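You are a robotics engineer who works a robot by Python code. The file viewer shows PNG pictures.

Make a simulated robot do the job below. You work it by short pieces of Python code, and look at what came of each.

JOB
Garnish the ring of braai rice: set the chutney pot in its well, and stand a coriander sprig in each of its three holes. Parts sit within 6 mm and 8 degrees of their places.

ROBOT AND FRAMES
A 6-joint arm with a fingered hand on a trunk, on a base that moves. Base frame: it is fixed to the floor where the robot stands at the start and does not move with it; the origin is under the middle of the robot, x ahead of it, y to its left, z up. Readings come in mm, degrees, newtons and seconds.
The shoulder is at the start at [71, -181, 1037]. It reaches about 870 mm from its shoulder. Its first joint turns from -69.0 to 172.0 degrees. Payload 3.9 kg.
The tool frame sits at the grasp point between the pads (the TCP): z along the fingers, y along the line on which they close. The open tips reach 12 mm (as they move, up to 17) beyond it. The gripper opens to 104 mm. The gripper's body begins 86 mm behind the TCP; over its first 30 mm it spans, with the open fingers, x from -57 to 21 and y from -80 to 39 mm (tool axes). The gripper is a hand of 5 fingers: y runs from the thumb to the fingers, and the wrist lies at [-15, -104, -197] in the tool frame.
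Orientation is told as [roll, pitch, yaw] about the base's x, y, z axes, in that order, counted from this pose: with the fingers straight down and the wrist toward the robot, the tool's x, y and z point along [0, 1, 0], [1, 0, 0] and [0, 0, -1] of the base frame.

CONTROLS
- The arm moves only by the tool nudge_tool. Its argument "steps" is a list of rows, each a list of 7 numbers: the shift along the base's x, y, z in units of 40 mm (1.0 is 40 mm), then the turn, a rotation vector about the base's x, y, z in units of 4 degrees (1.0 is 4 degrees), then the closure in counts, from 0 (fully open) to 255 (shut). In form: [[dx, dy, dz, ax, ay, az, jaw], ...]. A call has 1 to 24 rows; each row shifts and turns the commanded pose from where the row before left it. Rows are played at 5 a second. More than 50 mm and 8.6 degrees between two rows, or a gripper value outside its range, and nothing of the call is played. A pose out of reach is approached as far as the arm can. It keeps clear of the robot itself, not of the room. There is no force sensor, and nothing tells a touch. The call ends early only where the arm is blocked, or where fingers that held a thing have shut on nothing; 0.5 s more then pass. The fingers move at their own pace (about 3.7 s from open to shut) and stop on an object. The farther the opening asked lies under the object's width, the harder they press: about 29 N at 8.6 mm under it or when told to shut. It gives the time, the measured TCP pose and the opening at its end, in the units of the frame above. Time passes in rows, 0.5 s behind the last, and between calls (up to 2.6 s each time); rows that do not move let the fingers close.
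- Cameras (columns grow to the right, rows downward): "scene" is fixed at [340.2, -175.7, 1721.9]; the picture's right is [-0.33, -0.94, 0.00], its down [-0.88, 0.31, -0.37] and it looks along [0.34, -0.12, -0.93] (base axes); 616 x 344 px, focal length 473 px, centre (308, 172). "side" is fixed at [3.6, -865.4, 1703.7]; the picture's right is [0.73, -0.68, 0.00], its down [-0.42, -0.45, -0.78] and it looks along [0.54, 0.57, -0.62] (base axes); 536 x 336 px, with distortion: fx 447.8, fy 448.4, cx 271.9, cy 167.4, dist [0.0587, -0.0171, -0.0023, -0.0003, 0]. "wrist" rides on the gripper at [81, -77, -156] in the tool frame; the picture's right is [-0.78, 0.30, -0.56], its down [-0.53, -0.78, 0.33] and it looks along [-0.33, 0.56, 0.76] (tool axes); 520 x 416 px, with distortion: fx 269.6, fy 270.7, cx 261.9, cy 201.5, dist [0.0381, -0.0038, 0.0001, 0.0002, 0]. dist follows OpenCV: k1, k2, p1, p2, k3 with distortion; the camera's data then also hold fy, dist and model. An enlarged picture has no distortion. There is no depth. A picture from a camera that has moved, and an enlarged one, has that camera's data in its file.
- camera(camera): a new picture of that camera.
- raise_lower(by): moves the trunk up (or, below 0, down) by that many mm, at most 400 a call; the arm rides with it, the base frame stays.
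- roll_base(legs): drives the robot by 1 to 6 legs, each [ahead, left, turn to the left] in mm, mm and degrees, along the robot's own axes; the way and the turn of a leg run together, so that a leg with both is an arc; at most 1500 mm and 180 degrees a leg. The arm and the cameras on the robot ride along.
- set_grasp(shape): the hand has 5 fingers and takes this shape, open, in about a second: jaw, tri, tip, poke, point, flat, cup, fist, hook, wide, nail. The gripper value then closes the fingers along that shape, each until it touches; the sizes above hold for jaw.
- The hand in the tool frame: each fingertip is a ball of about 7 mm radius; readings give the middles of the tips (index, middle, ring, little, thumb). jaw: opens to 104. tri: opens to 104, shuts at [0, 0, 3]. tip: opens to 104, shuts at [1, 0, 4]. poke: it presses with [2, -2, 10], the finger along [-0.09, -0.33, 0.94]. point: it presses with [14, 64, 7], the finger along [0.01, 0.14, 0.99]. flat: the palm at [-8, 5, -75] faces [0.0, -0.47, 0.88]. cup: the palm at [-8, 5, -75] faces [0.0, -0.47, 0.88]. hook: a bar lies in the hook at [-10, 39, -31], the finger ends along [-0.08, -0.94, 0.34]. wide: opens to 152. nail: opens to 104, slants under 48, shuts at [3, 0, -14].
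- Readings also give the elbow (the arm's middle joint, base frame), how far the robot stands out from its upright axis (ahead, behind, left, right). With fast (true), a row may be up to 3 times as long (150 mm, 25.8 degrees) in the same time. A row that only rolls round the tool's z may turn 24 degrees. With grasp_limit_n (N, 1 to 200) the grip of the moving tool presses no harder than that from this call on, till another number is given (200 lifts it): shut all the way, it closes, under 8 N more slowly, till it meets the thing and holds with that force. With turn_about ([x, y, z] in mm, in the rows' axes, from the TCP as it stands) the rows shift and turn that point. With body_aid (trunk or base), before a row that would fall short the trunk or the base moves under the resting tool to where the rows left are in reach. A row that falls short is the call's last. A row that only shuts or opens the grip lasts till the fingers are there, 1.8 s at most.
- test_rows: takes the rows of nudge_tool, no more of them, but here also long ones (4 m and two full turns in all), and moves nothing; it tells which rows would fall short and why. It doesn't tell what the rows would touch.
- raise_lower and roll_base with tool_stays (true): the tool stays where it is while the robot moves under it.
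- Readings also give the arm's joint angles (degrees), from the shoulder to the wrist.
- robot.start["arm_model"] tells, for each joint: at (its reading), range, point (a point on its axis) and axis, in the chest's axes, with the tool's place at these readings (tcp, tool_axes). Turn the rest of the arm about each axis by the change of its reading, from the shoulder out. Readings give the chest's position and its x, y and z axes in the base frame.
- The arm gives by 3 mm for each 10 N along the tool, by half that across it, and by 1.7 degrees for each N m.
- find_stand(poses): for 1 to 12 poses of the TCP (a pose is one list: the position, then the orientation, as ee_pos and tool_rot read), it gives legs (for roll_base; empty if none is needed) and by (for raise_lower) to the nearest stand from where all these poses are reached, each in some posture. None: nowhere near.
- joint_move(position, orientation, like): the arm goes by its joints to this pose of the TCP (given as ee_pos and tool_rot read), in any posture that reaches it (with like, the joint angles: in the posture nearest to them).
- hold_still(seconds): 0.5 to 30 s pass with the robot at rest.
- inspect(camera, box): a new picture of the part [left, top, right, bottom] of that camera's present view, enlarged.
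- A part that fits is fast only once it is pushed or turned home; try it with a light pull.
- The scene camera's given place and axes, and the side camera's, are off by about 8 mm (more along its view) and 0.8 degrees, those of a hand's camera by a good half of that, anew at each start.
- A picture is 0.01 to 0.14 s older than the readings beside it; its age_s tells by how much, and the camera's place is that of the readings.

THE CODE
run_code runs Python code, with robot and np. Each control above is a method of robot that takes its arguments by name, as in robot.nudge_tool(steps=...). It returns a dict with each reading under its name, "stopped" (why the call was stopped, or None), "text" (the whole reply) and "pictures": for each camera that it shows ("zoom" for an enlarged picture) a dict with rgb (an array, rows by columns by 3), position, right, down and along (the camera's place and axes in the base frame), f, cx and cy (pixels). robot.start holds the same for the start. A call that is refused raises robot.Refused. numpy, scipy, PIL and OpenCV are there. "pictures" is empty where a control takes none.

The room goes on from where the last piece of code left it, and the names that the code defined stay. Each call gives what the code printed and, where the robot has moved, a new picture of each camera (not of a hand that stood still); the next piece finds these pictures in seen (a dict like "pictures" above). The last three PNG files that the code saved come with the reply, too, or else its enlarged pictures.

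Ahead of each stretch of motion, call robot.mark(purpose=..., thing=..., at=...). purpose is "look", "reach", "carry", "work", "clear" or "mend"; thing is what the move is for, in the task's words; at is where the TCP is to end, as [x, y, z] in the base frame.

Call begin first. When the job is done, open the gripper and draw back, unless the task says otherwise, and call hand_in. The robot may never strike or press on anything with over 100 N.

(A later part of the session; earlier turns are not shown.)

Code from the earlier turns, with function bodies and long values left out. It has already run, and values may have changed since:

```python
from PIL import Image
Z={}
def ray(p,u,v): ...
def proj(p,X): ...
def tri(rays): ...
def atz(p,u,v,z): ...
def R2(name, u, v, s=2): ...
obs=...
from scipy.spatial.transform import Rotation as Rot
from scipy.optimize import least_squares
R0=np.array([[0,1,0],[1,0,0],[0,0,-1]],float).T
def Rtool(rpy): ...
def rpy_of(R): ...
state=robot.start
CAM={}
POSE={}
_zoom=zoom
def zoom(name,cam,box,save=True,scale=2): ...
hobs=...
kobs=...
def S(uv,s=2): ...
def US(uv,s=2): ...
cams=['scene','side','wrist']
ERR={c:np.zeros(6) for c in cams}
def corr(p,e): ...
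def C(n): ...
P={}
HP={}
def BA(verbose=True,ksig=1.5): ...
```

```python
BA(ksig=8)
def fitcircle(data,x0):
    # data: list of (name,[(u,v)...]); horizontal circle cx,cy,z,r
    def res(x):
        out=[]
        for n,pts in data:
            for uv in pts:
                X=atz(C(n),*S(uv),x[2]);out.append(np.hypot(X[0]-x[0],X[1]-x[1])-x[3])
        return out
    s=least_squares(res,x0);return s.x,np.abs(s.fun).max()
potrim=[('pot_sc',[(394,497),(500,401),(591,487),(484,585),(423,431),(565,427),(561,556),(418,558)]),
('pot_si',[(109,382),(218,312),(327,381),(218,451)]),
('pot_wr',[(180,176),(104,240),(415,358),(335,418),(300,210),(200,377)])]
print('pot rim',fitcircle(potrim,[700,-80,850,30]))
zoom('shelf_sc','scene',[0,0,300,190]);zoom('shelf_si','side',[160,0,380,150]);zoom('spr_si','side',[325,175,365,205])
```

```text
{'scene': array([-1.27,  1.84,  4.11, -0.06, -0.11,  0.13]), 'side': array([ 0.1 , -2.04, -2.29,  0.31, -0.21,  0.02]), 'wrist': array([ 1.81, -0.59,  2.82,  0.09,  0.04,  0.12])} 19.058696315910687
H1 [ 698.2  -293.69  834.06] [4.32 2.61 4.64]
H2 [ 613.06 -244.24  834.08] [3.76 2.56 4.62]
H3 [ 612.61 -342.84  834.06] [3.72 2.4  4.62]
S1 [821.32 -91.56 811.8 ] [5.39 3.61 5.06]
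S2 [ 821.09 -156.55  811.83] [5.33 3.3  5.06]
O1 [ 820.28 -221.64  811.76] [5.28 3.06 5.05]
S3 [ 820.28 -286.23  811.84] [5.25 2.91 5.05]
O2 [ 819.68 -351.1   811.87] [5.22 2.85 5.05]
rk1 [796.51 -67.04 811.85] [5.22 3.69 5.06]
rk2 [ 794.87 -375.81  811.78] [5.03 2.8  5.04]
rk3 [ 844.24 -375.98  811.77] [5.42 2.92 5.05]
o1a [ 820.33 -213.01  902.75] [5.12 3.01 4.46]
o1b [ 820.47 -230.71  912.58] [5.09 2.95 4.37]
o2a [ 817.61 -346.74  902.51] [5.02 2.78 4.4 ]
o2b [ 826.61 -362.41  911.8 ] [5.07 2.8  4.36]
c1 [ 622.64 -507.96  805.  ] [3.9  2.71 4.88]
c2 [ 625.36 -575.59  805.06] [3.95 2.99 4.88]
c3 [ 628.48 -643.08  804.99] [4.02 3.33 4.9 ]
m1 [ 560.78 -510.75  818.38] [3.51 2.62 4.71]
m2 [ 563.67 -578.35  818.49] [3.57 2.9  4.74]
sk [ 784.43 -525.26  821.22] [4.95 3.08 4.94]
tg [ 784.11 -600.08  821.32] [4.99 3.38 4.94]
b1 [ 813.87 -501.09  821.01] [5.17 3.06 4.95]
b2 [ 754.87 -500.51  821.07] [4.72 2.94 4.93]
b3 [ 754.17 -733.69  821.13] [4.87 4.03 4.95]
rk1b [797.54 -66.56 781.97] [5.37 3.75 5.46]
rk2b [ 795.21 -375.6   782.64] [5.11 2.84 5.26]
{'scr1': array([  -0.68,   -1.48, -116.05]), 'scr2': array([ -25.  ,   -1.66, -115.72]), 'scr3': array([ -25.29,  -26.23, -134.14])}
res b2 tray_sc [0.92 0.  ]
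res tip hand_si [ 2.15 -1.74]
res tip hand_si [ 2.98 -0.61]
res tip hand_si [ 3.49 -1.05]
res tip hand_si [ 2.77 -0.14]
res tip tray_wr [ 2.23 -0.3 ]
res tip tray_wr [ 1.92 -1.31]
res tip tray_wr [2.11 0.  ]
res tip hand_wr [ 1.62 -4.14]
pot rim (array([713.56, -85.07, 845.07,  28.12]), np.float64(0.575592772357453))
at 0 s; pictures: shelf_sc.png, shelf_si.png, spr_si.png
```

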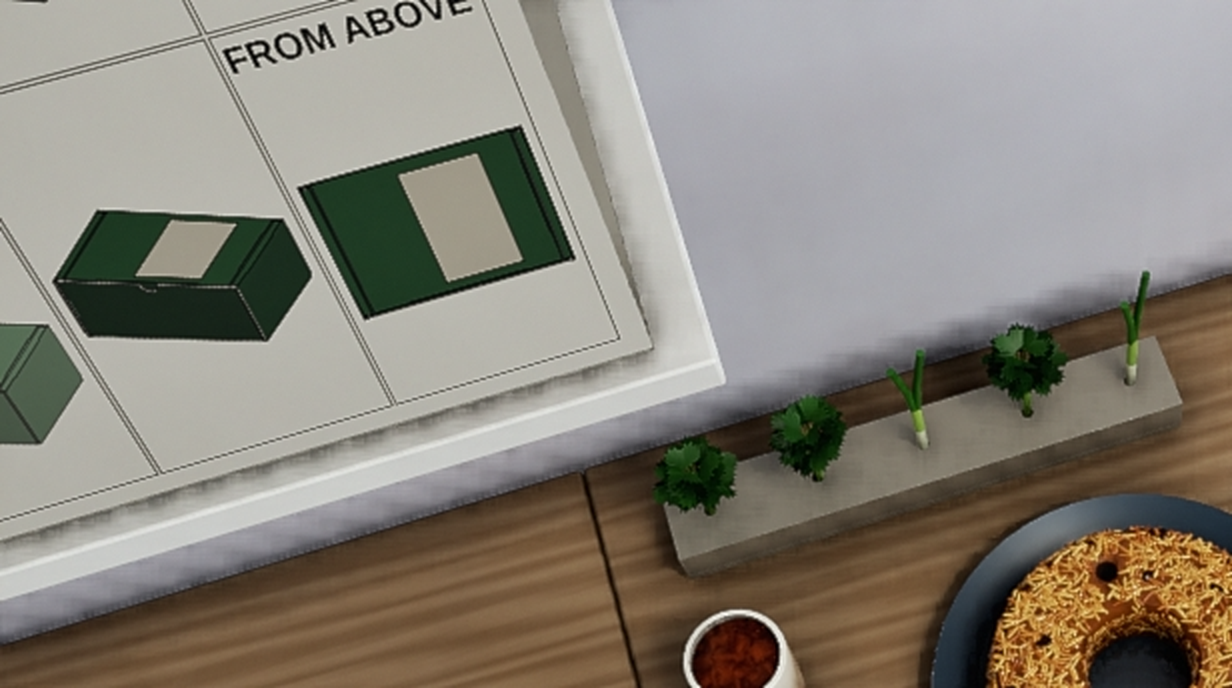

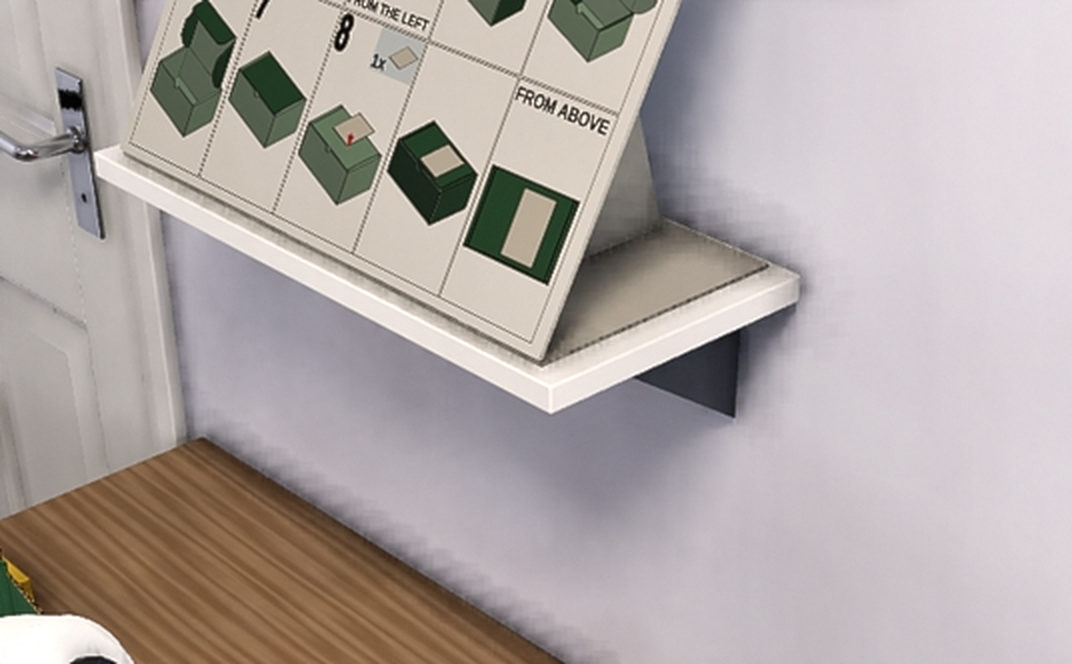

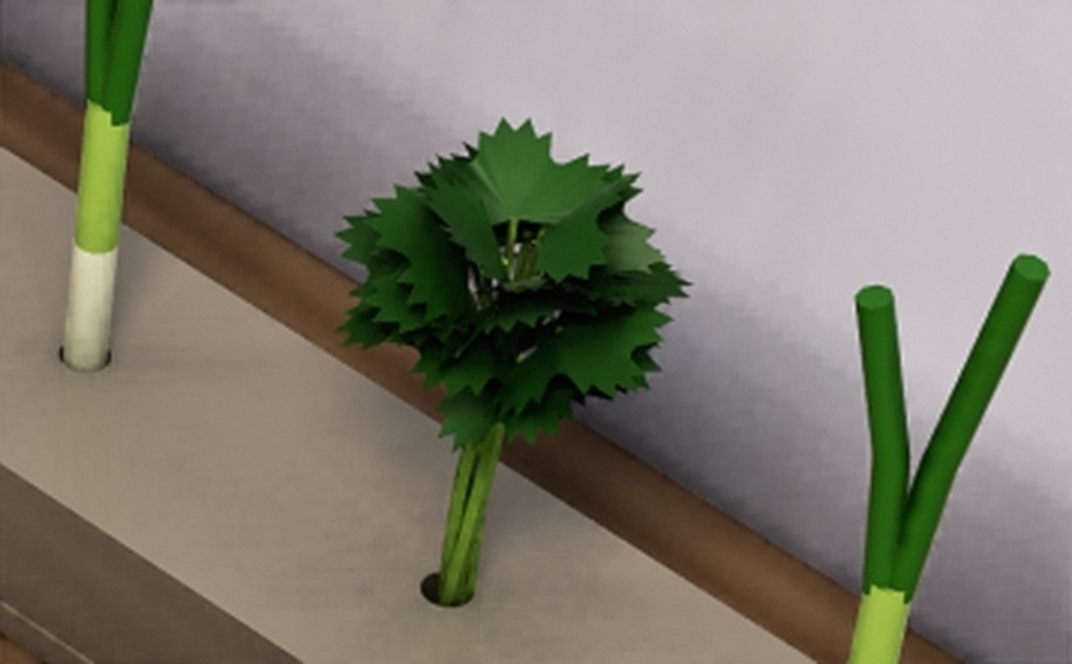

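```python
obs.update({'sh1':{'shelf_sc':(715,358),'shelf_si':(551,386)},'sh2':{'shelf_sc':(619,339),'shelf_si':(532,343)},'sh3':{'shelf_sc':(298,187),'shelf_si':(494,164)},'sh4':{'shelf_sc':(366,319),'shelf_si':(463,242)}})
BA(False,ksig=4)
def T(**o): return tri([ray(C(n),*S(uv)) for n,uv in o.items()])
def AZ(n,uv,z): return atz(C(n),*S(uv),z)
for k in ['H1','H2','H3','S1','S2','S3','sh1','rk1b']: print(k,P[k])
print('shelf back',AZ('shelf_si',(800,277),P['sh1'][2]))
zt=P['rk2b'][2]
print('table back',AZ('shelf_sc',(585,471),zt),AZ('shelf_sc',(1200,280),zt),AZ('rack_si',(1000,548),zt))
print('table front',AZ('tray_sc',(1050,503),zt),AZ('hand_si',(430,375),zt))
print('pot rim',fitcircle(potrim,[700,-80,850,30]))
print('pot bottom',fitcircle([('pot_sc',[(530,647),(590,620),(620,575),(480,634)]),('pot_si',[(220,630),(150,612),(290,610)]),('pot_wr',[(260,632),(150,598),(90,537),(330,619)])],[713,-85,783,28]))
well=[('ring_sc',[(615,418),(530,382),(700,385),(508,330),(738,300),(625,203),(530,243),(705,235)]),('ring_si',[(535,322),(450,292),(620,292)]),('ring_wr',[(620,451),(530,413),(490,360),(680,435)])]
print('well',fitcircle(well,[640,-293,830,31]))
print('centre of holes',(P['H1']+P['H2']+P['H3'])/3)
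plate=[('ring_sc',[(183,370),(1046,350),(300,80),(930,78),(260,590),(1000,540)]),('ring_si',[(121,320),(943,340),(530,32),(250,105),(820,118)]),('ring_wr',[(380,42),(88,300),(916,540),(160,130)])]
print('plate',fitcircle(plate,[640,-293,790,110]))
print('hole',fitcircle([('ring_sc',[(804,341),(852,341),(828,319),(828,364)]),('ring_si',[(567,380),(616,380),(591,362),(591,398)])],[612,-343,834,6]))
print('rack hole',np.linalg.norm(AZ('spr_si',(420,589),812)-AZ('spr_si',(475,589),812)),'stem',np.linalg.norm(AZ('spr_si',(442,580),812)-AZ('spr_si',(477,580),812)))
print('S3 head',T(rack_sc=(585,312),spr_si=(512,285),rack_wr=(485,355)))
print('S2 head',T(pot_sc=(632,70),pot_si=(724,268),pot_wr=(864,265)))
print('S1 head',T(pot_sc=(415,143),pot_si=(526,167),pot_wr=(590,55)))
def online(n,uv,base):
    o,d=ray(C(n),*S(uv));return tri([(o,d),(np.array(base),np.array([0,0,1.]))])
print('stem top',online('rack_wr',(445,397),P['S3']+[2,-2,0]),online('pot_wr',(833,335),P['S2']),online('pot_wr',(568,122),P['S1']))
print('lower leaves',T(rack_sc=(558,425),rack_wr=(415,378)))
zoom('a','wrist',[222,50,250,90]);zoom('b','wrist',[170,8,204,48]);zoom('c','wrist',[140,0,175,28])
```

```text
H1 [ 700.11 -295.09  834.1 ]
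H2 [ 614.91 -245.61  834.11]
H3 [ 614.47 -344.19  834.09]
S1 [823.3  -93.07 811.84]
S2 [ 823.1  -158.04  811.88]
S3 [ 822.33 -287.72  811.88]
sh1 [ 684.17 -143.08 1180.78]
rk1b [799.55 -68.09 781.97]
shelf back [ 888.66 -145.38 1180.78]
table back [890.27 -25.19 782.61] [ 891.6  -425.19  782.61] [ 890.77 -424.93  782.61]
table front [ 498.67 -795.5   782.61] [500.29 -26.67 782.61]
pot rim (array([715.39, -86.56, 845.16,  28.11]), np.float64(0.6095439102426461))
pot bottom (array([716.38, -85.84, 782.87,  27.14]), np.float64(0.541616841249482))
well (array([ 641.98, -295.68,  832.45,   30.77]), np.float64(0.889642540448289))
centre of holes [ 643.16 -294.96  834.1 ]
plate (array([ 644.3 , -294.95,  801.41,  118.53]), np.float64(2.5167404042516495))
hole (array([ 614.49, -344.18,  833.89,    6.5 ]), np.float64(0.3348645218407853))
rack hole 7.3502144805594 stem 4.682336623216199
S3 head (array([ 825.52, -290.32,  864.87]), [np.float64(0.7910795564956827), np.float64(0.608238434393876), np.float64(0.570062385097828)])
S2 head (array([ 821.75, -161.38,  866.57]), [np.float64(0.9611643153329066), np.float64(1.3889132995789948), np.float64(0.6413375799279739)])
S1 head (array([819.49, -94.79, 863.91]), [np.float64(0.8334376666466912), np.float64(0.8329655557056894), np.float64(0.9364947483068441)])
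stem top (array([ 824.33, -289.05,  848.05]), [np.float64(0.66661618249114), np.float64(0.6666161824911296)]) (array([ 823.33, -159.05,  844.92]), [np.float64(1.036822796289957), np.float64(1.0368227962899814)]) (array([823.33, -93.15, 842.78]), [np.float64(0.07847448746303361), np.float64(0.07847448746307054)])
lower leaves (array([ 808.31, -279.5 ,  858.26]), [np.float64(0.8702452398275532), np.float64(0.8702452398275854)])
at 0 s; pictures: a.png, b.png, c.png
```

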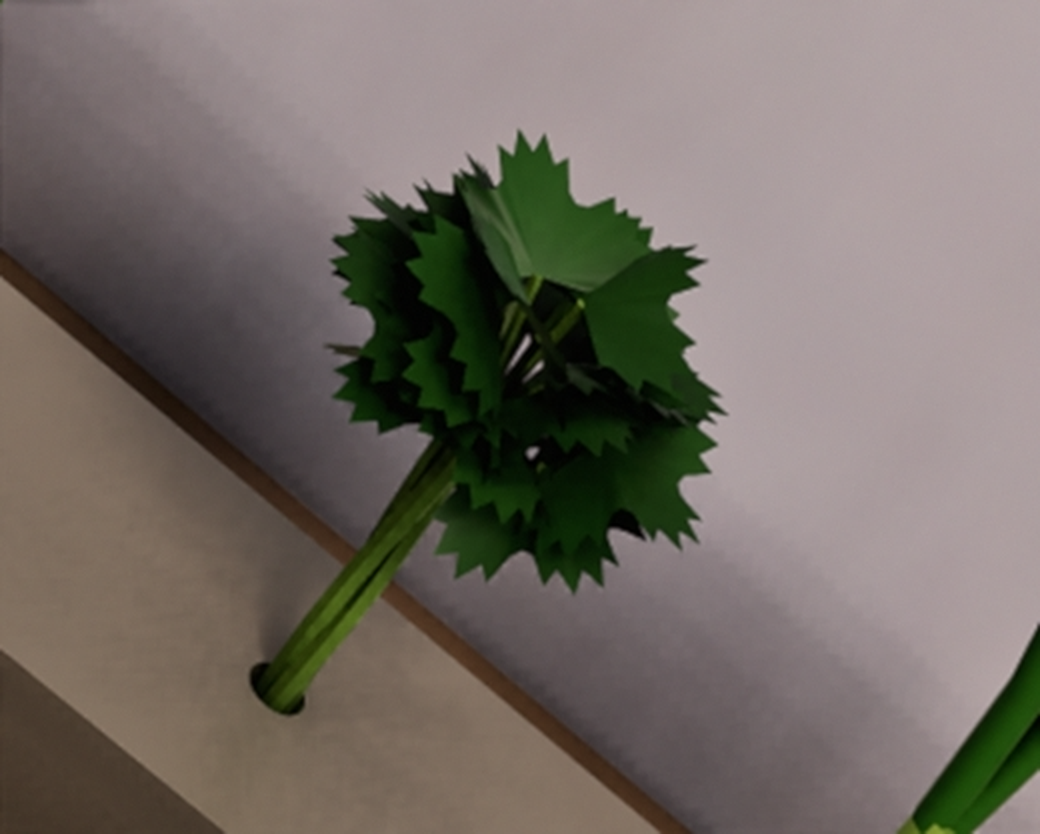

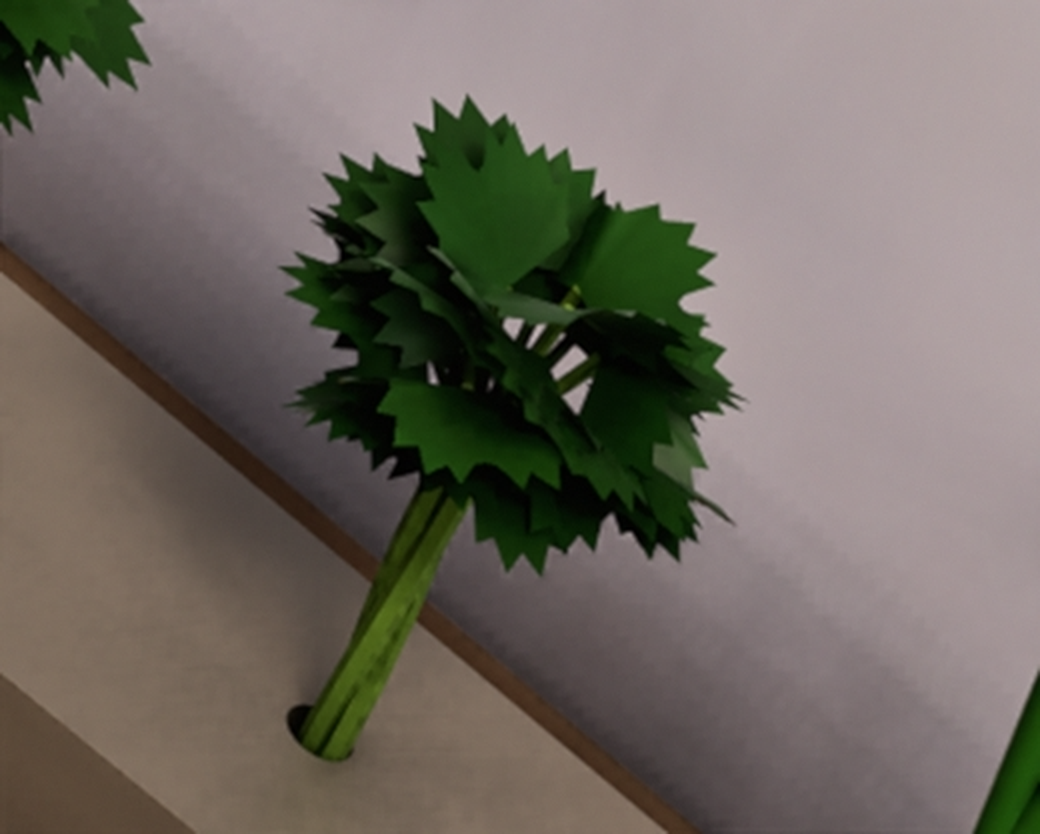

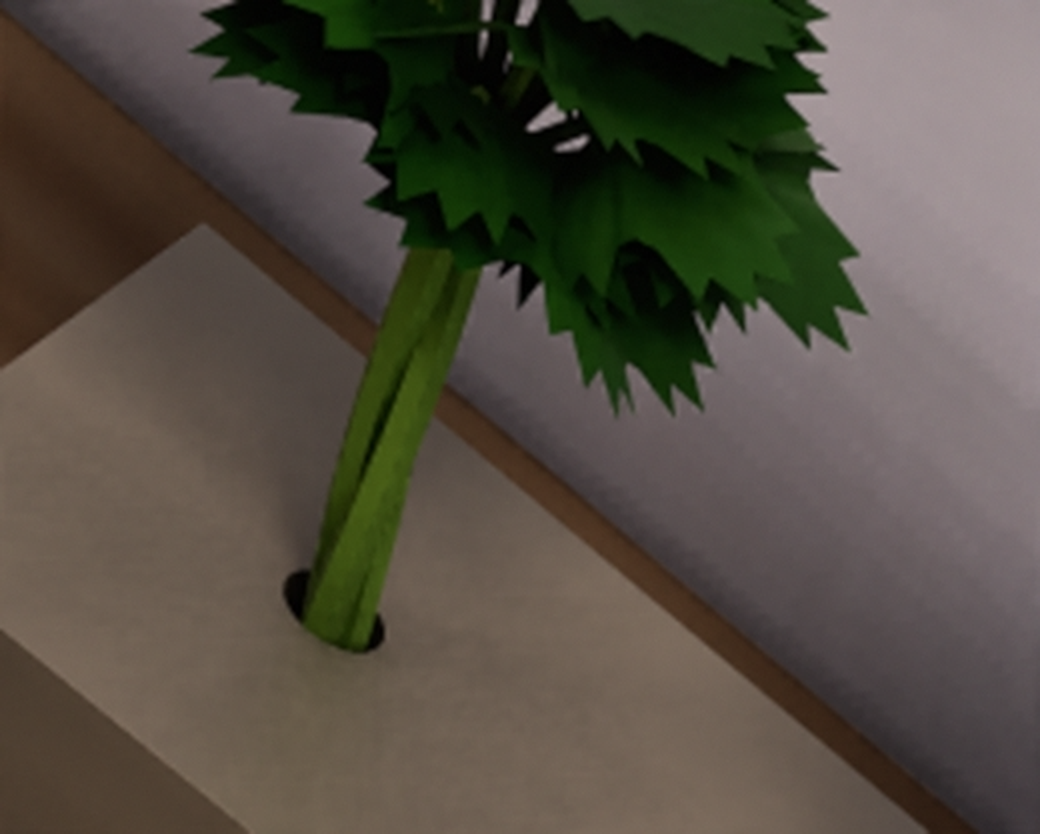

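```python
from scipy.special import comb
def cur(): return np.array(state['ee_pos'],float),Rtool(state['tool_rot'])
JAW=0
def plan(ctrl,rpy=None,jaw=None,vmax=42,wmax=7,start=None,n=None,jaw0=None,rspan=(0,1),jspan=(0,1),R1=None):
    """Bezier path from the present pose via control points; eased rows."""
    p0,Ra=start if start is not None else cur()
    Rb=R1 if R1 is not None else (Ra if rpy is None else Rtool(rpy))
    pts=np.array([p0]+[np.array(c,float) for c in ctrl]);k=len(pts)-1
    u=np.linspace(0,1,400);B=sum(comb(k,i)*(u**i*(1-u)**(k-i))[:,None]*pts[i] for i in range(k+1))
    s=np.r_[0,np.cumsum(np.linalg.norm(np.diff(B,axis=0),axis=1))]+u*1e-9;L=s[-1]
    rv=Rot.from_matrix(Rb@Ra.T).as_rotvec(degrees=True)
    j0=JAW if jaw0 is None else jaw0;j1=j0 if jaw is None else jaw
    for N in ([n] if n else range(2,80)):
        w=np.array([min(i+0.6,N-i-0.4,3) for i in range(N)]);f=np.r_[0,np.cumsum(w)/w.sum()]
        Pp=np.c_[[np.interp(f*L,s,B[:,a]) for a in range(3)]].T
        fr=np.clip((f-rspan[0])/(rspan[1]-rspan[0]),0,1);fj=np.clip((f-jspan[0])/(jspan[1]-jspan[0]),0,1)
        if np.linalg.norm(np.diff(Pp,axis=0),axis=1).max()<=vmax and np.diff(fr).max()*np.linalg.norm(rv)<=wmax: break
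    return [[*map(float,(Pp[i+1]-Pp[i])/40),*map(float,rv*(fr[i+1]-fr[i])/4),float(round(j0+(j1-j0)*fj[i+1]))] for i in range(N)]
def show():
    print({k:state[k] for k in ('stopped','clock','ee_pos','tool_rot','opening','fingertips','joint angles','elbow','chest position')})
def play(rows,**kw):
    global state,JAW
    for i in range(0,len(rows),24):
        state=robot.nudge_tool(steps=rows[i:i+24],**kw);JAW=rows[i:i+24][-1][6]
        if state['stopped']: print(state['text']);break
    show()
def longrows(poses):
    p,R=cur();rows=[]
    for q,rpy in poses:
        R2_=Rtool(rpy);rows.append([*map(float,(np.array(q)-p)/40),*map(float,Rot.from_matrix(R2_@R.T).as_rotvec(degrees=True)/4),0]);p,R=np.array(q,float),R2_
    return rows
print(robot.test_rows(steps=longrows([([715,-85,890],[0,0,0]),([715,-85,840],[0,0,0]),([643,-293,910],[0,0,0]),([643,-293,846],[0,0,0]),([643,-293,920],[0,0,0]),([800,-288,880],[50,0,-60]),([823,-288,834],[50,0,-60]),([823,-93,834],[50,0,-60]),([700,-295,860],[50,0,-30]),([615,-245,860],[50,0,-90]),([615,-344,860],[50,0,-40])]))['text'])
zoom('a','scene',[298,151,314,165]);zoom('b','scene',[289,196,305,210]);zoom('c','scene',[335,181,351,195])
for n in 'abc':
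    im=(np.clip((Z[n]['rgb']/255.)**0.5,0,1)*255).astype('uint8');Image.fromarray(im).save(n+'.png')
```

```text
would fall short: row 1, 2, 3, 4, 5, 6, 7, 8, 9, 10, 11 (row 1: joint 2 at its end (1 is at the shoulder); short by 401.0 mm and 0.0 degrees; another posture of the arm reaches the last pose; with body_aid the robot looks for a place from which the rows are in reach)
fingertips at the last pose, as now bent (base frame): [[662.0, -374.0, 866.0], [657.0, -382.0, 852.0], [648.0, -393.0, 842.0], [631.0, -410.0, 843.0], [570.0, -303.0, 862.0]]
at 0 s; pictures: scene, wrist, side, a.png, b.png, c.png
```

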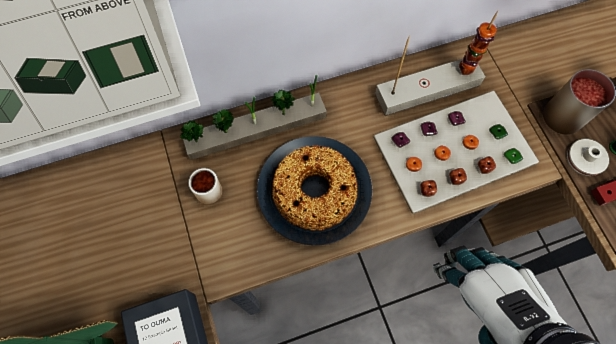

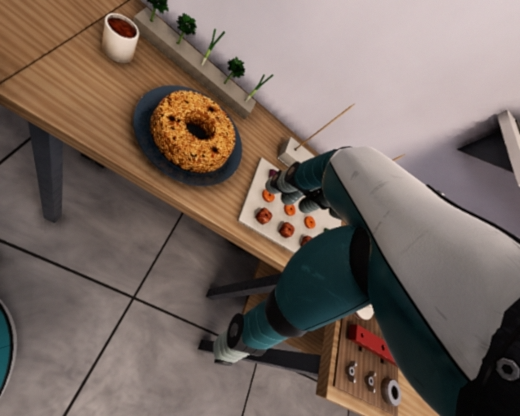

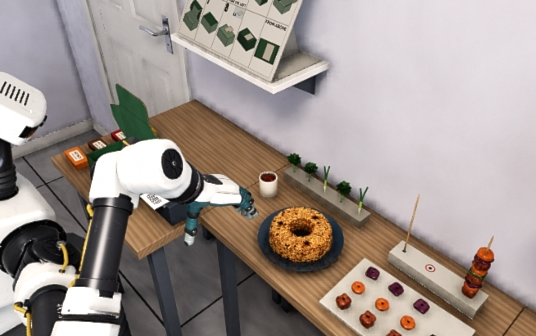

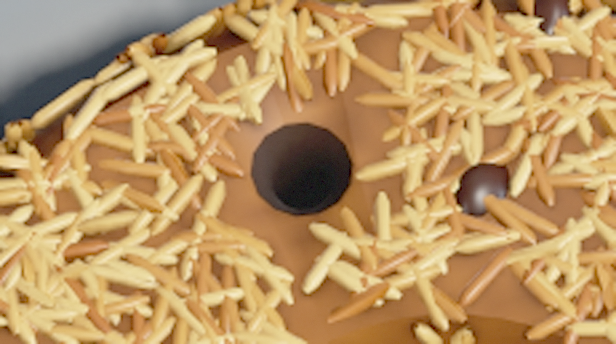

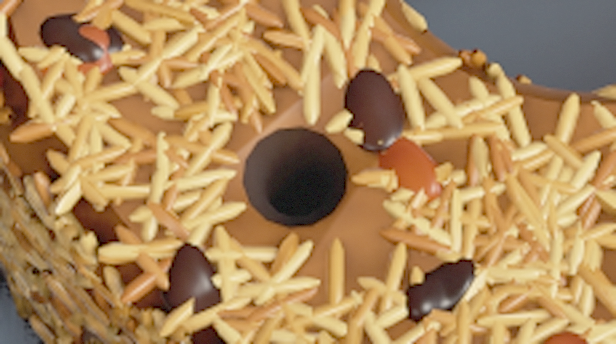

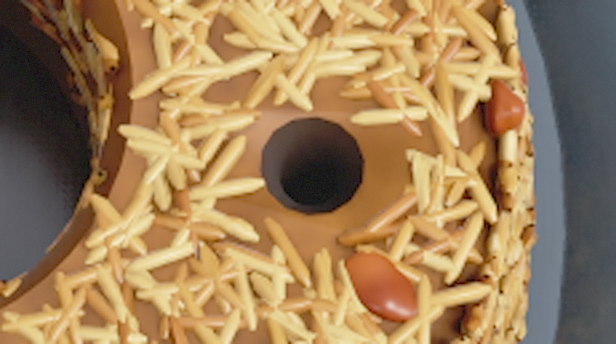

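```python
AM=robot.start['arm_model'];qa=np.array(AM['at']);RG=np.array(AM['range']);AP=np.array(AM['point']);AX=np.array(AM['axis'])
act=[0,1,3,4,5,6]
def chest(): return np.array(state['chest position']),np.array(state['chest axes']).T
def fk(q,ch=None):
    t,R=ch if ch is not None else chest();pts=[]
    for i in range(7):
        pts.append(t+R@AP[i])
        if i==2: continue
        Ri=Rot.from_rotvec(AX[i]/np.linalg.norm(AX[i])*np.radians(q[i]-qa[i])).as_matrix()
        t=t+R@(AP[i]-Ri@AP[i]);R=R@Ri
    return t+R@np.array(AM['tcp']),R@np.array(AM['tool_axes']).T,np.array(pts)
def ik(p,R,q0,ch=None,lim=True):
    def f(x):
        q=np.zeros(7);q[act]=x;a,b,_=fk(q,ch)
        return np.r_[a-p,Rot.from_matrix(b@R.T).as_rotvec()*300]
    x0=np.array(q0,float)[act]
    if lim: s=least_squares(f,np.clip(x0,RG[act,0]+.01,RG[act,1]-.01),bounds=(RG[act,0],RG[act,1]),max_nfev=60)
    else: s=least_squares(f,x0,method='lm')
    q=np.zeros(7);q[act]=s.x;return q,np.linalg.norm(s.fun)
def allik(p,R,ch=None,n=25):
    rng=np.random.default_rng(0);out=[]
    for i in range(n):
        q,e=ik(np.array(p,float),R,rng.uniform(RG[:,0],RG[:,1]),ch)
        if e<1 and not any(np.abs(q-o).max()<2 for o in out): out.append(q)
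    return out
print(fk(qa))
for p,r in [([715,-85,840],[0,0,0]),([643,-293,846],[0,0,0]),([823,-288,834],[50,0,-60]),([823,-93,834],[50,0,-60])]:
    print(p,r)
    for q in allik(p,Rtool(r)): print('  ',q,fk(q)[2][3],fk(q)[2][5])
q=qa.copy();p0,R_=cur()
for u in np.linspace(0,1,11):
    q,e=ik(p0+u*(np.array([715,-85,890])-p0),R_,q,lim=False);print(round(u,1),q,round(e,2),fk(q)[2][3])
```

```text
(array([ 326.21, -365.28, 1122.9 ]), array([[-0.,  1.,  0.],
       [ 1.,  0., -0.],
       [-0.,  0., -1.]]), array([[  72.22, -111.57, 1036.95],
       [  72.17, -181.27, 1036.91],
       [  43.8 , -274.15, 1057.52],
       [  -4.78, -490.82, 1129.87],
       [  61.47, -454.07, 1197.32],
       [ 221.73, -379.82, 1320.19],
       [ 254.83, -379.96, 1276.19]]))
[715, -85, 840] [0, 0, 0]
   [ 68.16 -18.08   0.    70.62 -17.21 -89.14   5.92] [345.96 -78.61 879.2 ] [ 610.55 -100.04 1037.27]
[643, -293, 846] [0, 0, 0]
   [  58.29   11.36    0.     95.75   11.57 -103.39    1.17] [ 321.79 -246.48  827.62] [ 538.55 -308.04 1043.27]
[823, -288, 834] [50, 0, -60]
   [ 64.35   4.18   0.    60.91 -10.28 -53.97  77.43] [ 346.83 -205.42  851.57] [ 631.57 -277.87  949.32]
[823, -93, 834] [50, 0, -60]
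   [ 64.65 -16.97   0.    55.13 -37.41 -53.57  92.83] [337.3  -84.75 861.53] [631.57 -82.86 949.31]
   [  63.61   -4.71    0.     67.93  160.36   61.01 -100.11] [ 344.24 -154.14  848.2 ] [631.5  -82.88 949.2 ]
0.0 [  73.75   98.98    0.    130.07  111.76 -102.01   40.55] 0.0 [  42.18 -508.1  1088.57]
0.1 [ 53.85 121.1    0.   132.67 116.01 -72.04  37.6 ] 0.0 [ -15.62 -464.58 1186.64]
0.2 [ 39.26 137.01   0.   133.63 119.8  -50.39  37.65] 0.0 [  -5.92 -406.87 1268.01]
0.3 [ 26.39 152.64   0.   132.43 127.41 -31.85  36.  ] 0.0 [  35.95 -333.32 1330.13]
0.4 [ 14.36 169.58   0.   126.53 152.9  -18.67  19.66] 0.0 [  97.42 -241.05 1362.8 ]
0.5 [  4.25 180.14   0.   117.22 180.34 -16.39  -0.22] 0.0 [ 155.09 -180.41 1358.69]
0.6 [ -4.16 186.3    0.   109.1  193.   -16.33  -7.33] 0.0 [ 200.66 -144.9  1341.19]
0.7 [-11.94 190.9    0.   101.17 197.77 -16.58  -7.37] 0.0 [ 238.96 -118.64 1317.41]
0.8 [-19.56 194.41   0.    92.9  196.75 -17.01  -2.46] 0.0 [ 272.25  -98.86 1289.09]
0.9 [-27.38 196.89   0.    83.84 191.27 -17.97   5.8 ] 0.0 [ 302.18  -85.09 1256.61]
1.0 [-35.84 198.35   0.    73.12 183.2  -20.25  15.3 ] 0.0 [ 330.04  -77.07 1218.75]
at 0 s; pictures: none, as the robot has not moved
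```

```python
sc=robot.start['pictures']['scene'];si=robot.start['pictures']['side']
print('box corner',AZ('hand_si',(222,447),782), atz(sc,193,291,850),atz(sc,208,344,850))
for yaw in (-15,0,15,30,45):
    for p in ([715,-85,900],[715,-85,840],[643,-295,846],[643,-295,915]):
        q,e=ik(np.array(p,float),Rtool([0,0,yaw]),[68,-10,0,70,-17,-89,6]);print(yaw,p,q,round(e,2),fk(q)[2][3],fk(q)[2][5],fk(q)[2][6])
qt,e=ik(np.array([660,-130,950.]),Rtool([0,0,20]),[68,-10,0,70,-17,-89,6]);print(qt,e)
for u in np.linspace(0,1,11):
    a,b,pts=fk(qa+u*(qt-qa));print(round(u,1),a,rpy_of(b),pts[3],pts[5])
```

```text
box corner [417.76  -3.3  782.  ] [514.63 -17.32 850.  ] [418.58 -19.46 850.  ]
-15 [715, -85, 900] [ 75.57 -20.53   0.    65.76 -27.3  -94.33  19.8 ] 0.0 [359.89 -65.27 918.  ] [ 610.22  -72.47 1097.27] [ 642.17  -81.05 1053.26]
-15 [715, -85, 840] [ 68.64 -20.72   0.    66.72 -28.44 -88.44  20.48] 0.0 [343.12 -64.26 884.37] [ 610.22  -72.47 1037.27] [642.17 -81.05 993.26]
-15 [643, -295, 846] [  58.51    6.85    0.     94.45   -2.25 -103.26   10.51] 0.0 [ 325.51 -220.81  825.68] [ 538.22 -282.48 1043.27] [ 570.17 -291.05  999.26]
-15 [643, -295, 915] [  67.71    6.68    0.     92.72   -2.78 -110.61    9.03] 0.0 [ 356.11 -219.83  868.81] [ 538.22 -282.49 1112.27] [ 570.17 -291.05 1068.26]
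0 [715, -85, 900] [ 75.06 -17.89   0.    69.66 -16.3  -95.06   6.16] 0.0 [363.24 -79.66 913.08] [ 610.55 -100.04 1097.27] [ 643.63 -100.03 1053.26]
0 [715, -85, 840] [ 68.16 -18.08   0.    70.62 -17.21 -89.14   5.92] 0.0 [345.96 -78.61 879.2 ] [ 610.55 -100.04 1037.27] [ 643.63 -100.03  993.26]
0 [643, -295, 846] [  58.29   11.7     0.     95.68   11.92 -103.31    1.19] 0.0 [ 321.5  -248.41  827.88] [ 538.55 -310.04 1043.27] [ 571.63 -310.03  999.26]
0 [643, -295, 915] [  67.52   11.39    0.     94.03   11.67 -110.93    0.86] 0.0 [ 352.1  -246.66  870.39] [ 538.55 -310.04 1112.27] [ 571.63 -310.03 1068.26]
15 [715, -85, 900] [ 75.72 -14.59   0.    70.95  -4.2  -96.79  -6.18] 0.0 [369.34 -97.97 913.91] [ 618.   -126.57 1097.27] [ 649.95 -117.99 1053.26]
15 [715, -85, 840] [ 68.91 -14.76   0.    71.94  -4.99 -91.09  -7.31] 0.0 [352.45 -97.   879.7 ] [ 618.   -126.57 1037.27] [ 649.95 -117.99  993.26]
15 [643, -295, 846] [  59.07   16.26    0.     94.44   25.73 -103.37   -8.63] 0.0 [ 319.79 -273.97  835.78] [ 546.   -336.58 1043.27] [ 577.95 -327.99  999.26]
15 [643, -295, 915] [  68.22   15.86    0.     92.83   25.75 -110.95   -7.77] 0.0 [ 349.16 -271.74  877.34] [ 546.   -336.57 1112.27] [ 577.95 -327.99 1068.26]
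30 [715, -85, 900] [ 77.5  -11.08   0.    69.36   8.03 -98.85 -17.8 ] 0.0 [ 377.08 -117.75  921.26] [ 632.07 -150.28 1097.27] [ 660.71 -133.71 1053.26]
30 [715, -85, 840] [ 70.84 -11.22   0.    70.39   7.24 -93.54 -19.69] 0.0 [ 361.45 -116.93  886.74] [ 632.07 -150.28 1037.27] [ 660.71 -133.71  993.26]
30 [643, -295, 846] [  61.15   19.65    0.     90.57   37.79 -104.24  -19.95] 0.0 [ 322.45 -292.61  848.95] [ 560.07 -360.28 1043.27] [ 588.71 -343.71  999.26]
30 [643, -295, 915] [  70.11   19.21    0.     88.95   37.93 -111.47  -18.01] 0.0 [ 349.4  -290.18  889.76] [ 560.07 -360.28 1112.27] [ 588.71 -343.71 1068.26]
45 [715, -85, 900] [  80.58   -7.87    0.     64.44   19.34 -100.83  -29.6 ] 0.0 [ 385.65 -135.99  936.62] [ 651.79 -169.53 1097.27] [ 675.16 -146.1  1053.26]
45 [715, -85, 840] [ 74.07  -8.     0.    65.56  18.48 -96.04 -32.07] 0.0 [ 372.18 -135.28  901.79] [ 651.79 -169.53 1037.26] [ 675.16 -146.1   993.26]
45 [643, -295, 846] [  64.63   21.37    0.     84.13   46.96 -106.8   -32.93] 0.0 [ 330.73 -301.86  866.7 ] [ 579.79 -379.53 1043.26] [ 603.16 -356.1   999.26]
45 [643, -295, 915] [  73.34   20.92    0.     82.43   47.11 -113.41  -30.15] 0.0 [ 354.32 -299.48  907.33] [ 579.79 -379.53 1112.27] [ 603.16 -356.1  1068.26]
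[  75.35   -9.44    0.     87.28    3.71 -113.18  -10.54] 2.5898034400435642e-11
0.0 [ 326.21 -365.28 1122.9 ] [-0.14 -0.01  0.  ] [  -4.78 -490.82 1129.87] [ 221.73 -379.82 1320.19]
0.1 [ 372.52 -387.1  1131.91] [-0.77 -6.77  3.94] [  48.66 -508.37 1090.16] [ 246.68 -408.15 1315.68]
0.2 [ 419.99 -404.31 1132.98] [ -0.91 -12.33   6.25] [ 104.97 -511.6  1050.71] [ 277.92 -431.82 1303.59]
0.3 [ 468.15 -414.42 1124.96] [ -0.45 -16.36   7.26] [ 161.64 -500.36 1013.27] [ 315.29 -447.47 1284.93]
0.4 [ 516.   -414.42 1107.85] [  0.49 -18.6    7.46] [ 216.11 -475.14  979.48] [ 357.67 -452.02 1261.37]
0.5 [ 561.72 -401.47 1082.98] [  1.63 -18.96   7.44] [ 265.87 -437.06  950.71] [ 403.03 -443.   1235.12]
0.6 [ 602.71 -373.62 1052.88] [  2.57 -17.54   7.83] [ 308.58 -387.77  928.08] [ 448.65 -418.87 1208.67]
0.7 [ 635.86 -330.42 1020.94] [  2.99 -14.58   9.11] [ 342.18 -329.44  912.35] [ 491.26 -379.22 1184.54]
0.8 [ 658.03 -273.2   990.89] [  2.72 -10.44  11.55] [ 365.   -264.62  903.96] [ 527.42 -324.78 1165.06]
0.9 [ 666.61 -204.97  966.28] [ 1.72 -5.46 15.22] [ 375.83 -196.15  902.96] [ 553.7  -257.39 1152.18]
1.0 [ 660. -130.  950.] [-0. -0. 20.] [ 373.99 -127.03  909.08] [ 566.99 -179.87 1147.27]
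at 0 s; pictures: none, as the robot has not moved
```

```python
qt,e=ik(np.array([700,-92,890.]),Rtool([0,0,15]),[68,-10,0,70,-17,-89,6]);print(qt,e)
for u in np.linspace(0.6,1,5):
    a,b,pts=fk(qa+u*(qt-qa));print(round(u,1),a,rpy_of(b),pts[3],pts[5])
robot.mark(purpose='reach',thing='chutney pot',at=[715,-86,840])
state=robot.set_grasp(shape='tri');show()
state=robot.joint_move(position=[700,-92,890],orientation=[0,0,15],like=[float(x) for x in qt]);show();print(state['text'])
```

```text
[ 72.23 -14.6    0.    76.54  -4.59 -98.94  -7.2 ] 5.903593774288046e-13
0.6 [ 645.05 -378.68 1028.69] [  9.08 -19.67   0.96] [ 313.9  -373.52  914.53] [ 482.71 -427.39 1174.72]
0.7 [ 681.65 -327.73  984.41] [  8.7  -15.84   2.06] [ 344.59 -310.53  897.44] [ 530.25 -377.9  1141.31]
0.8 [ 704.49 -259.88  943.33] [  6.97 -10.96   4.85] [ 363.31 -241.38  888.59] [ 568.84 -310.39 1113.92]
0.9 [ 710.95 -179.43  910.52] [ 4.02 -5.54  9.24] [ 369.02 -169.37  888.2 ] [ 594.32 -227.61 1095.26]
1.0 [700. -92. 890.] [ 0.  0. 15.] [361.3  -97.93 896.08] [ 603.   -133.57 1087.27]
{'stopped': None, 'clock': 0.9, 'ee_pos': [327.0, -369.8, 1120.2], 'tool_rot': [0.0, 0.0, 0.0], 'opening': 102.0, 'fingertips': [[7.9, 57.4, 3.3], [-9.0, 58.5, 4.0], [-24.6, -7.8, -50.7], [-37.1, -9.8, -54.9], [0.0, -59.1, 1.6]], 'joint angles': [67.6, 110.5, 0.0, 129.9, 116.4, -90.6, 36.9], 'elbow': [-4.2, -493.1, 1129.7], 'chest position': [34.1, -3.8, 1045.2]}
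{'stopped': None, 'clock': 7.1, 'ee_pos': [700.5, -91.6, 890.3], 'tool_rot': [0.0, -0.1, 15.1], 'opening': 102.0, 'fingertips': [[7.9, 57.4, 3.3], [-9.0, 58.5, 4.0], [-24.5, -7.4, -55.3], [-35.9, -7.6, -60.7], [0.5, -60.0, 2.0]], 'joint angles': [72.1, -14.9, 0.0, 77.2, -4.9, -99.3, -7.4], 'elbow': [360.3, -96.8, 896.8], 'chest position': [35.9, -0.4, 1047.0]}
clock: 7.1
ee_pos: [700.5, -91.6, 890.3]
tool_rot: [0.0, -0.1, 15.1]
opening: 102.0
shape: tri
fingertips: [[7.9, 57.4, 3.3], [-9.0, 58.5, 4.0], [-24.5, -7.4, -55.3], [-35.9, -7.6, -60.7], [0.5, -60.0, 2.0]]
joint angles: [72.1, -14.9, 0.0, 77.2, -4.9, -99.3, -7.4]
elbow: [360.3, -96.8, 896.8]
trunk travel left (down, up): [-156.0, 301.0]
robot x, y, heading: [0.7, 0.5, 0.0]
stands out: [778.0, 284.0, 284.0, 284.0]
chest position: [35.9, -0.4, 1047.0]
chest axes: [[0.9715, 0.0003, -0.2372], [0.0, 1.0, 0.0013], [0.2372, -0.0012, 0.9715]]
at 7 s; pictures: scene, wrist, side
```

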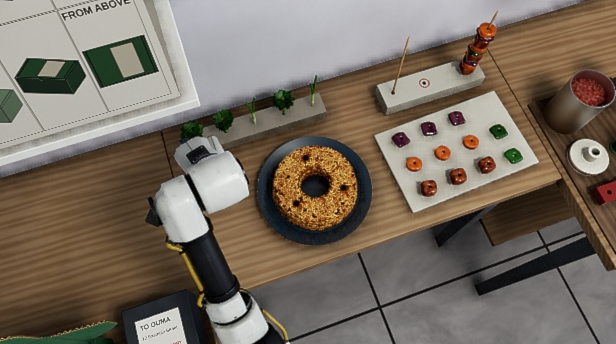

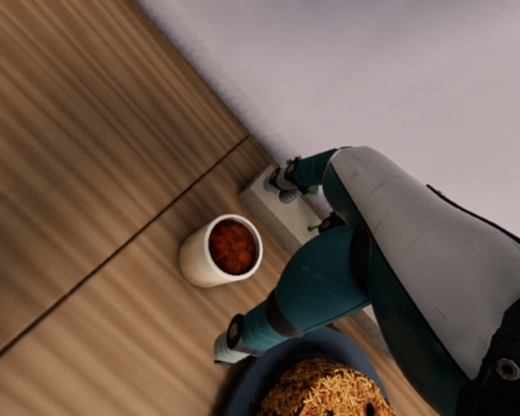

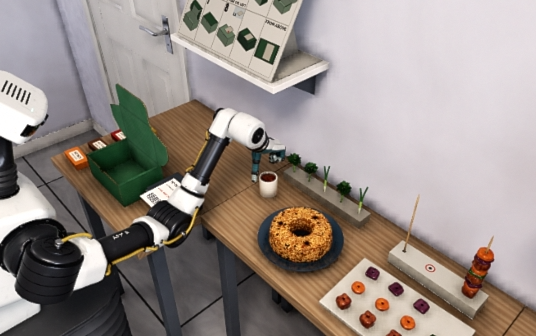

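```python
zoom('w1','wrist',[165,125,345,295]);zoom('s1','side',[228,135,318,200]);zoom('c1','scene',[160,120,250,180])
print(Z['w1']['position'],Z['w1']['along'])
for k in ['rk1','rk1b','S1','S2','H1','H2']: print(k,US(proj(C('w1'),P[k])))
t,R=cur()
for k in HP: print(k,US(proj(C('c1'),t+R@HP[k])))
for f in state['fingertips']: print(US(proj(C('w1'),t+R@f)),US(proj(C('s1'),t+R@f)))
```

```text
[ 604.1  -33.9 1045. ] [ 0.62 -0.18 -0.76]
rk1 [[487.77 309.04]]
rk1b [[424.71 350.9 ]]
S1 [[610.7  323.21]]
S2 [[784.33 512.75]]
H1 [[1073.53 1392.08]]
H2 [[ 737.79 1817.11]]
scr1 [[426.94 390.21]]
scr2 [[575.81 304.07]]
scr3 [[637.45 380.39]]
[[589.07 298.11]] [[540.31 238.46]]
[[666.36 350.8 ]] [[590.57 256.36]]
[[960.26 701.74]] [[517.08 226.08]]
[[1069.63  743.32]] [[551.59 223.77]]
[[ 357.32 1098.63]] [[343.3  456.94]]
at 7 s; pictures: w1.png, s1.png, c1.png
```

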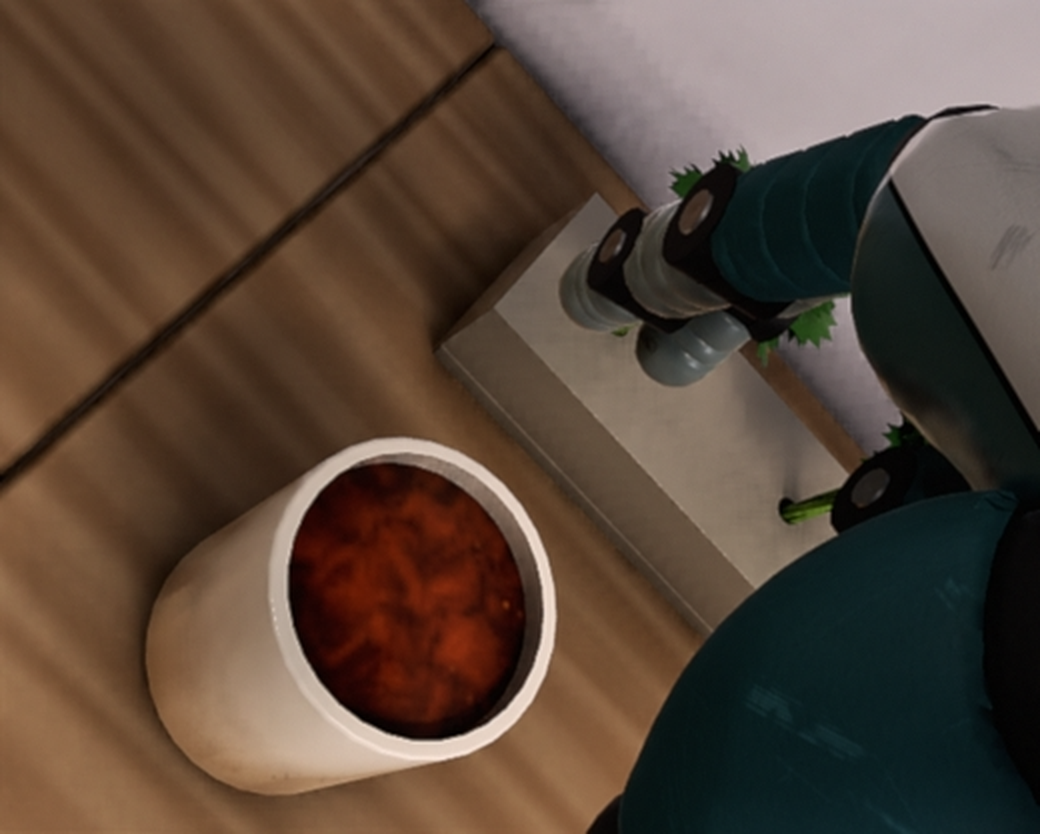

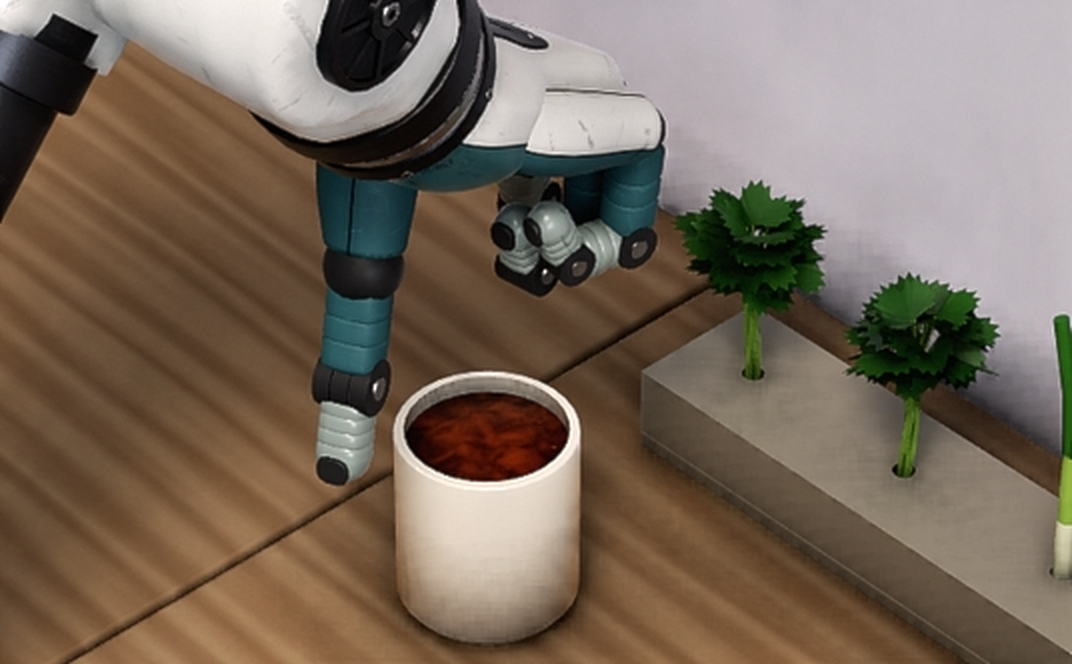

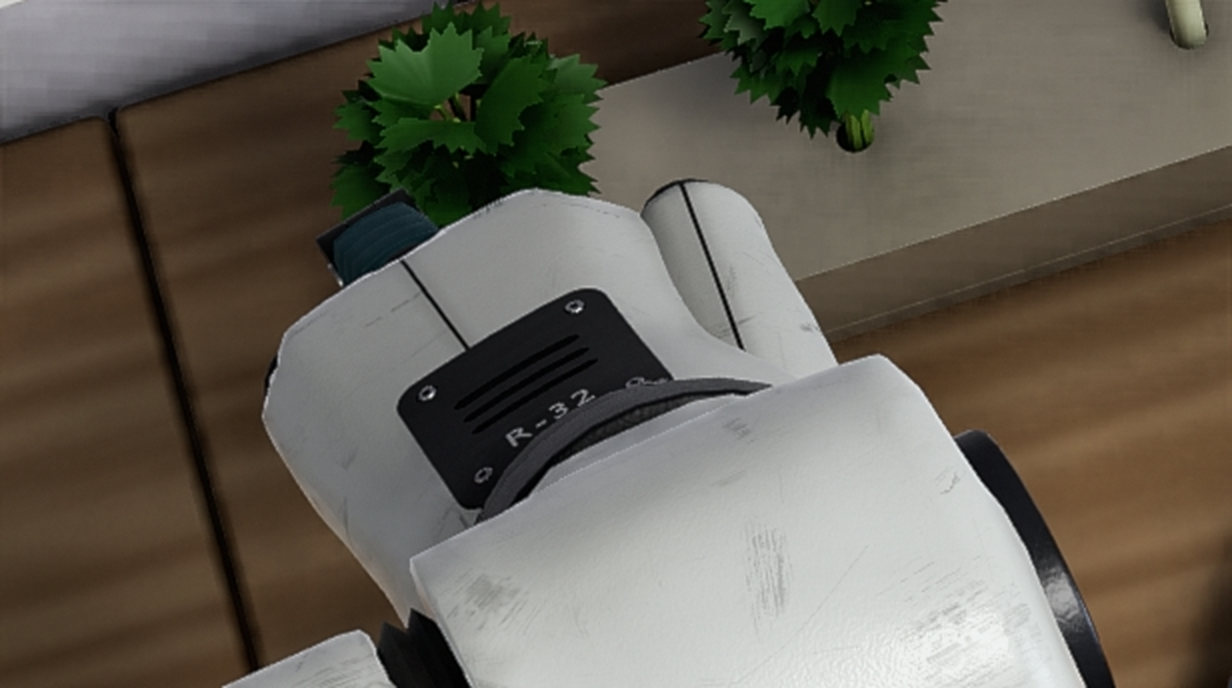

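```python
zoom('w1b','wrist',[250,310,400,416])
for k in ['rk2','rk2b','H1','H2']: print(k,US(proj(C('w1b'),P[k])))
```

```text
rk2 [[1111.39  457.93]]
rk2b [[968.81 439.21]]
H1 [[822.38 794.72]]
H2 [[ 344.92 1399.16]]
at 7 s; pictures: w1b.png
```

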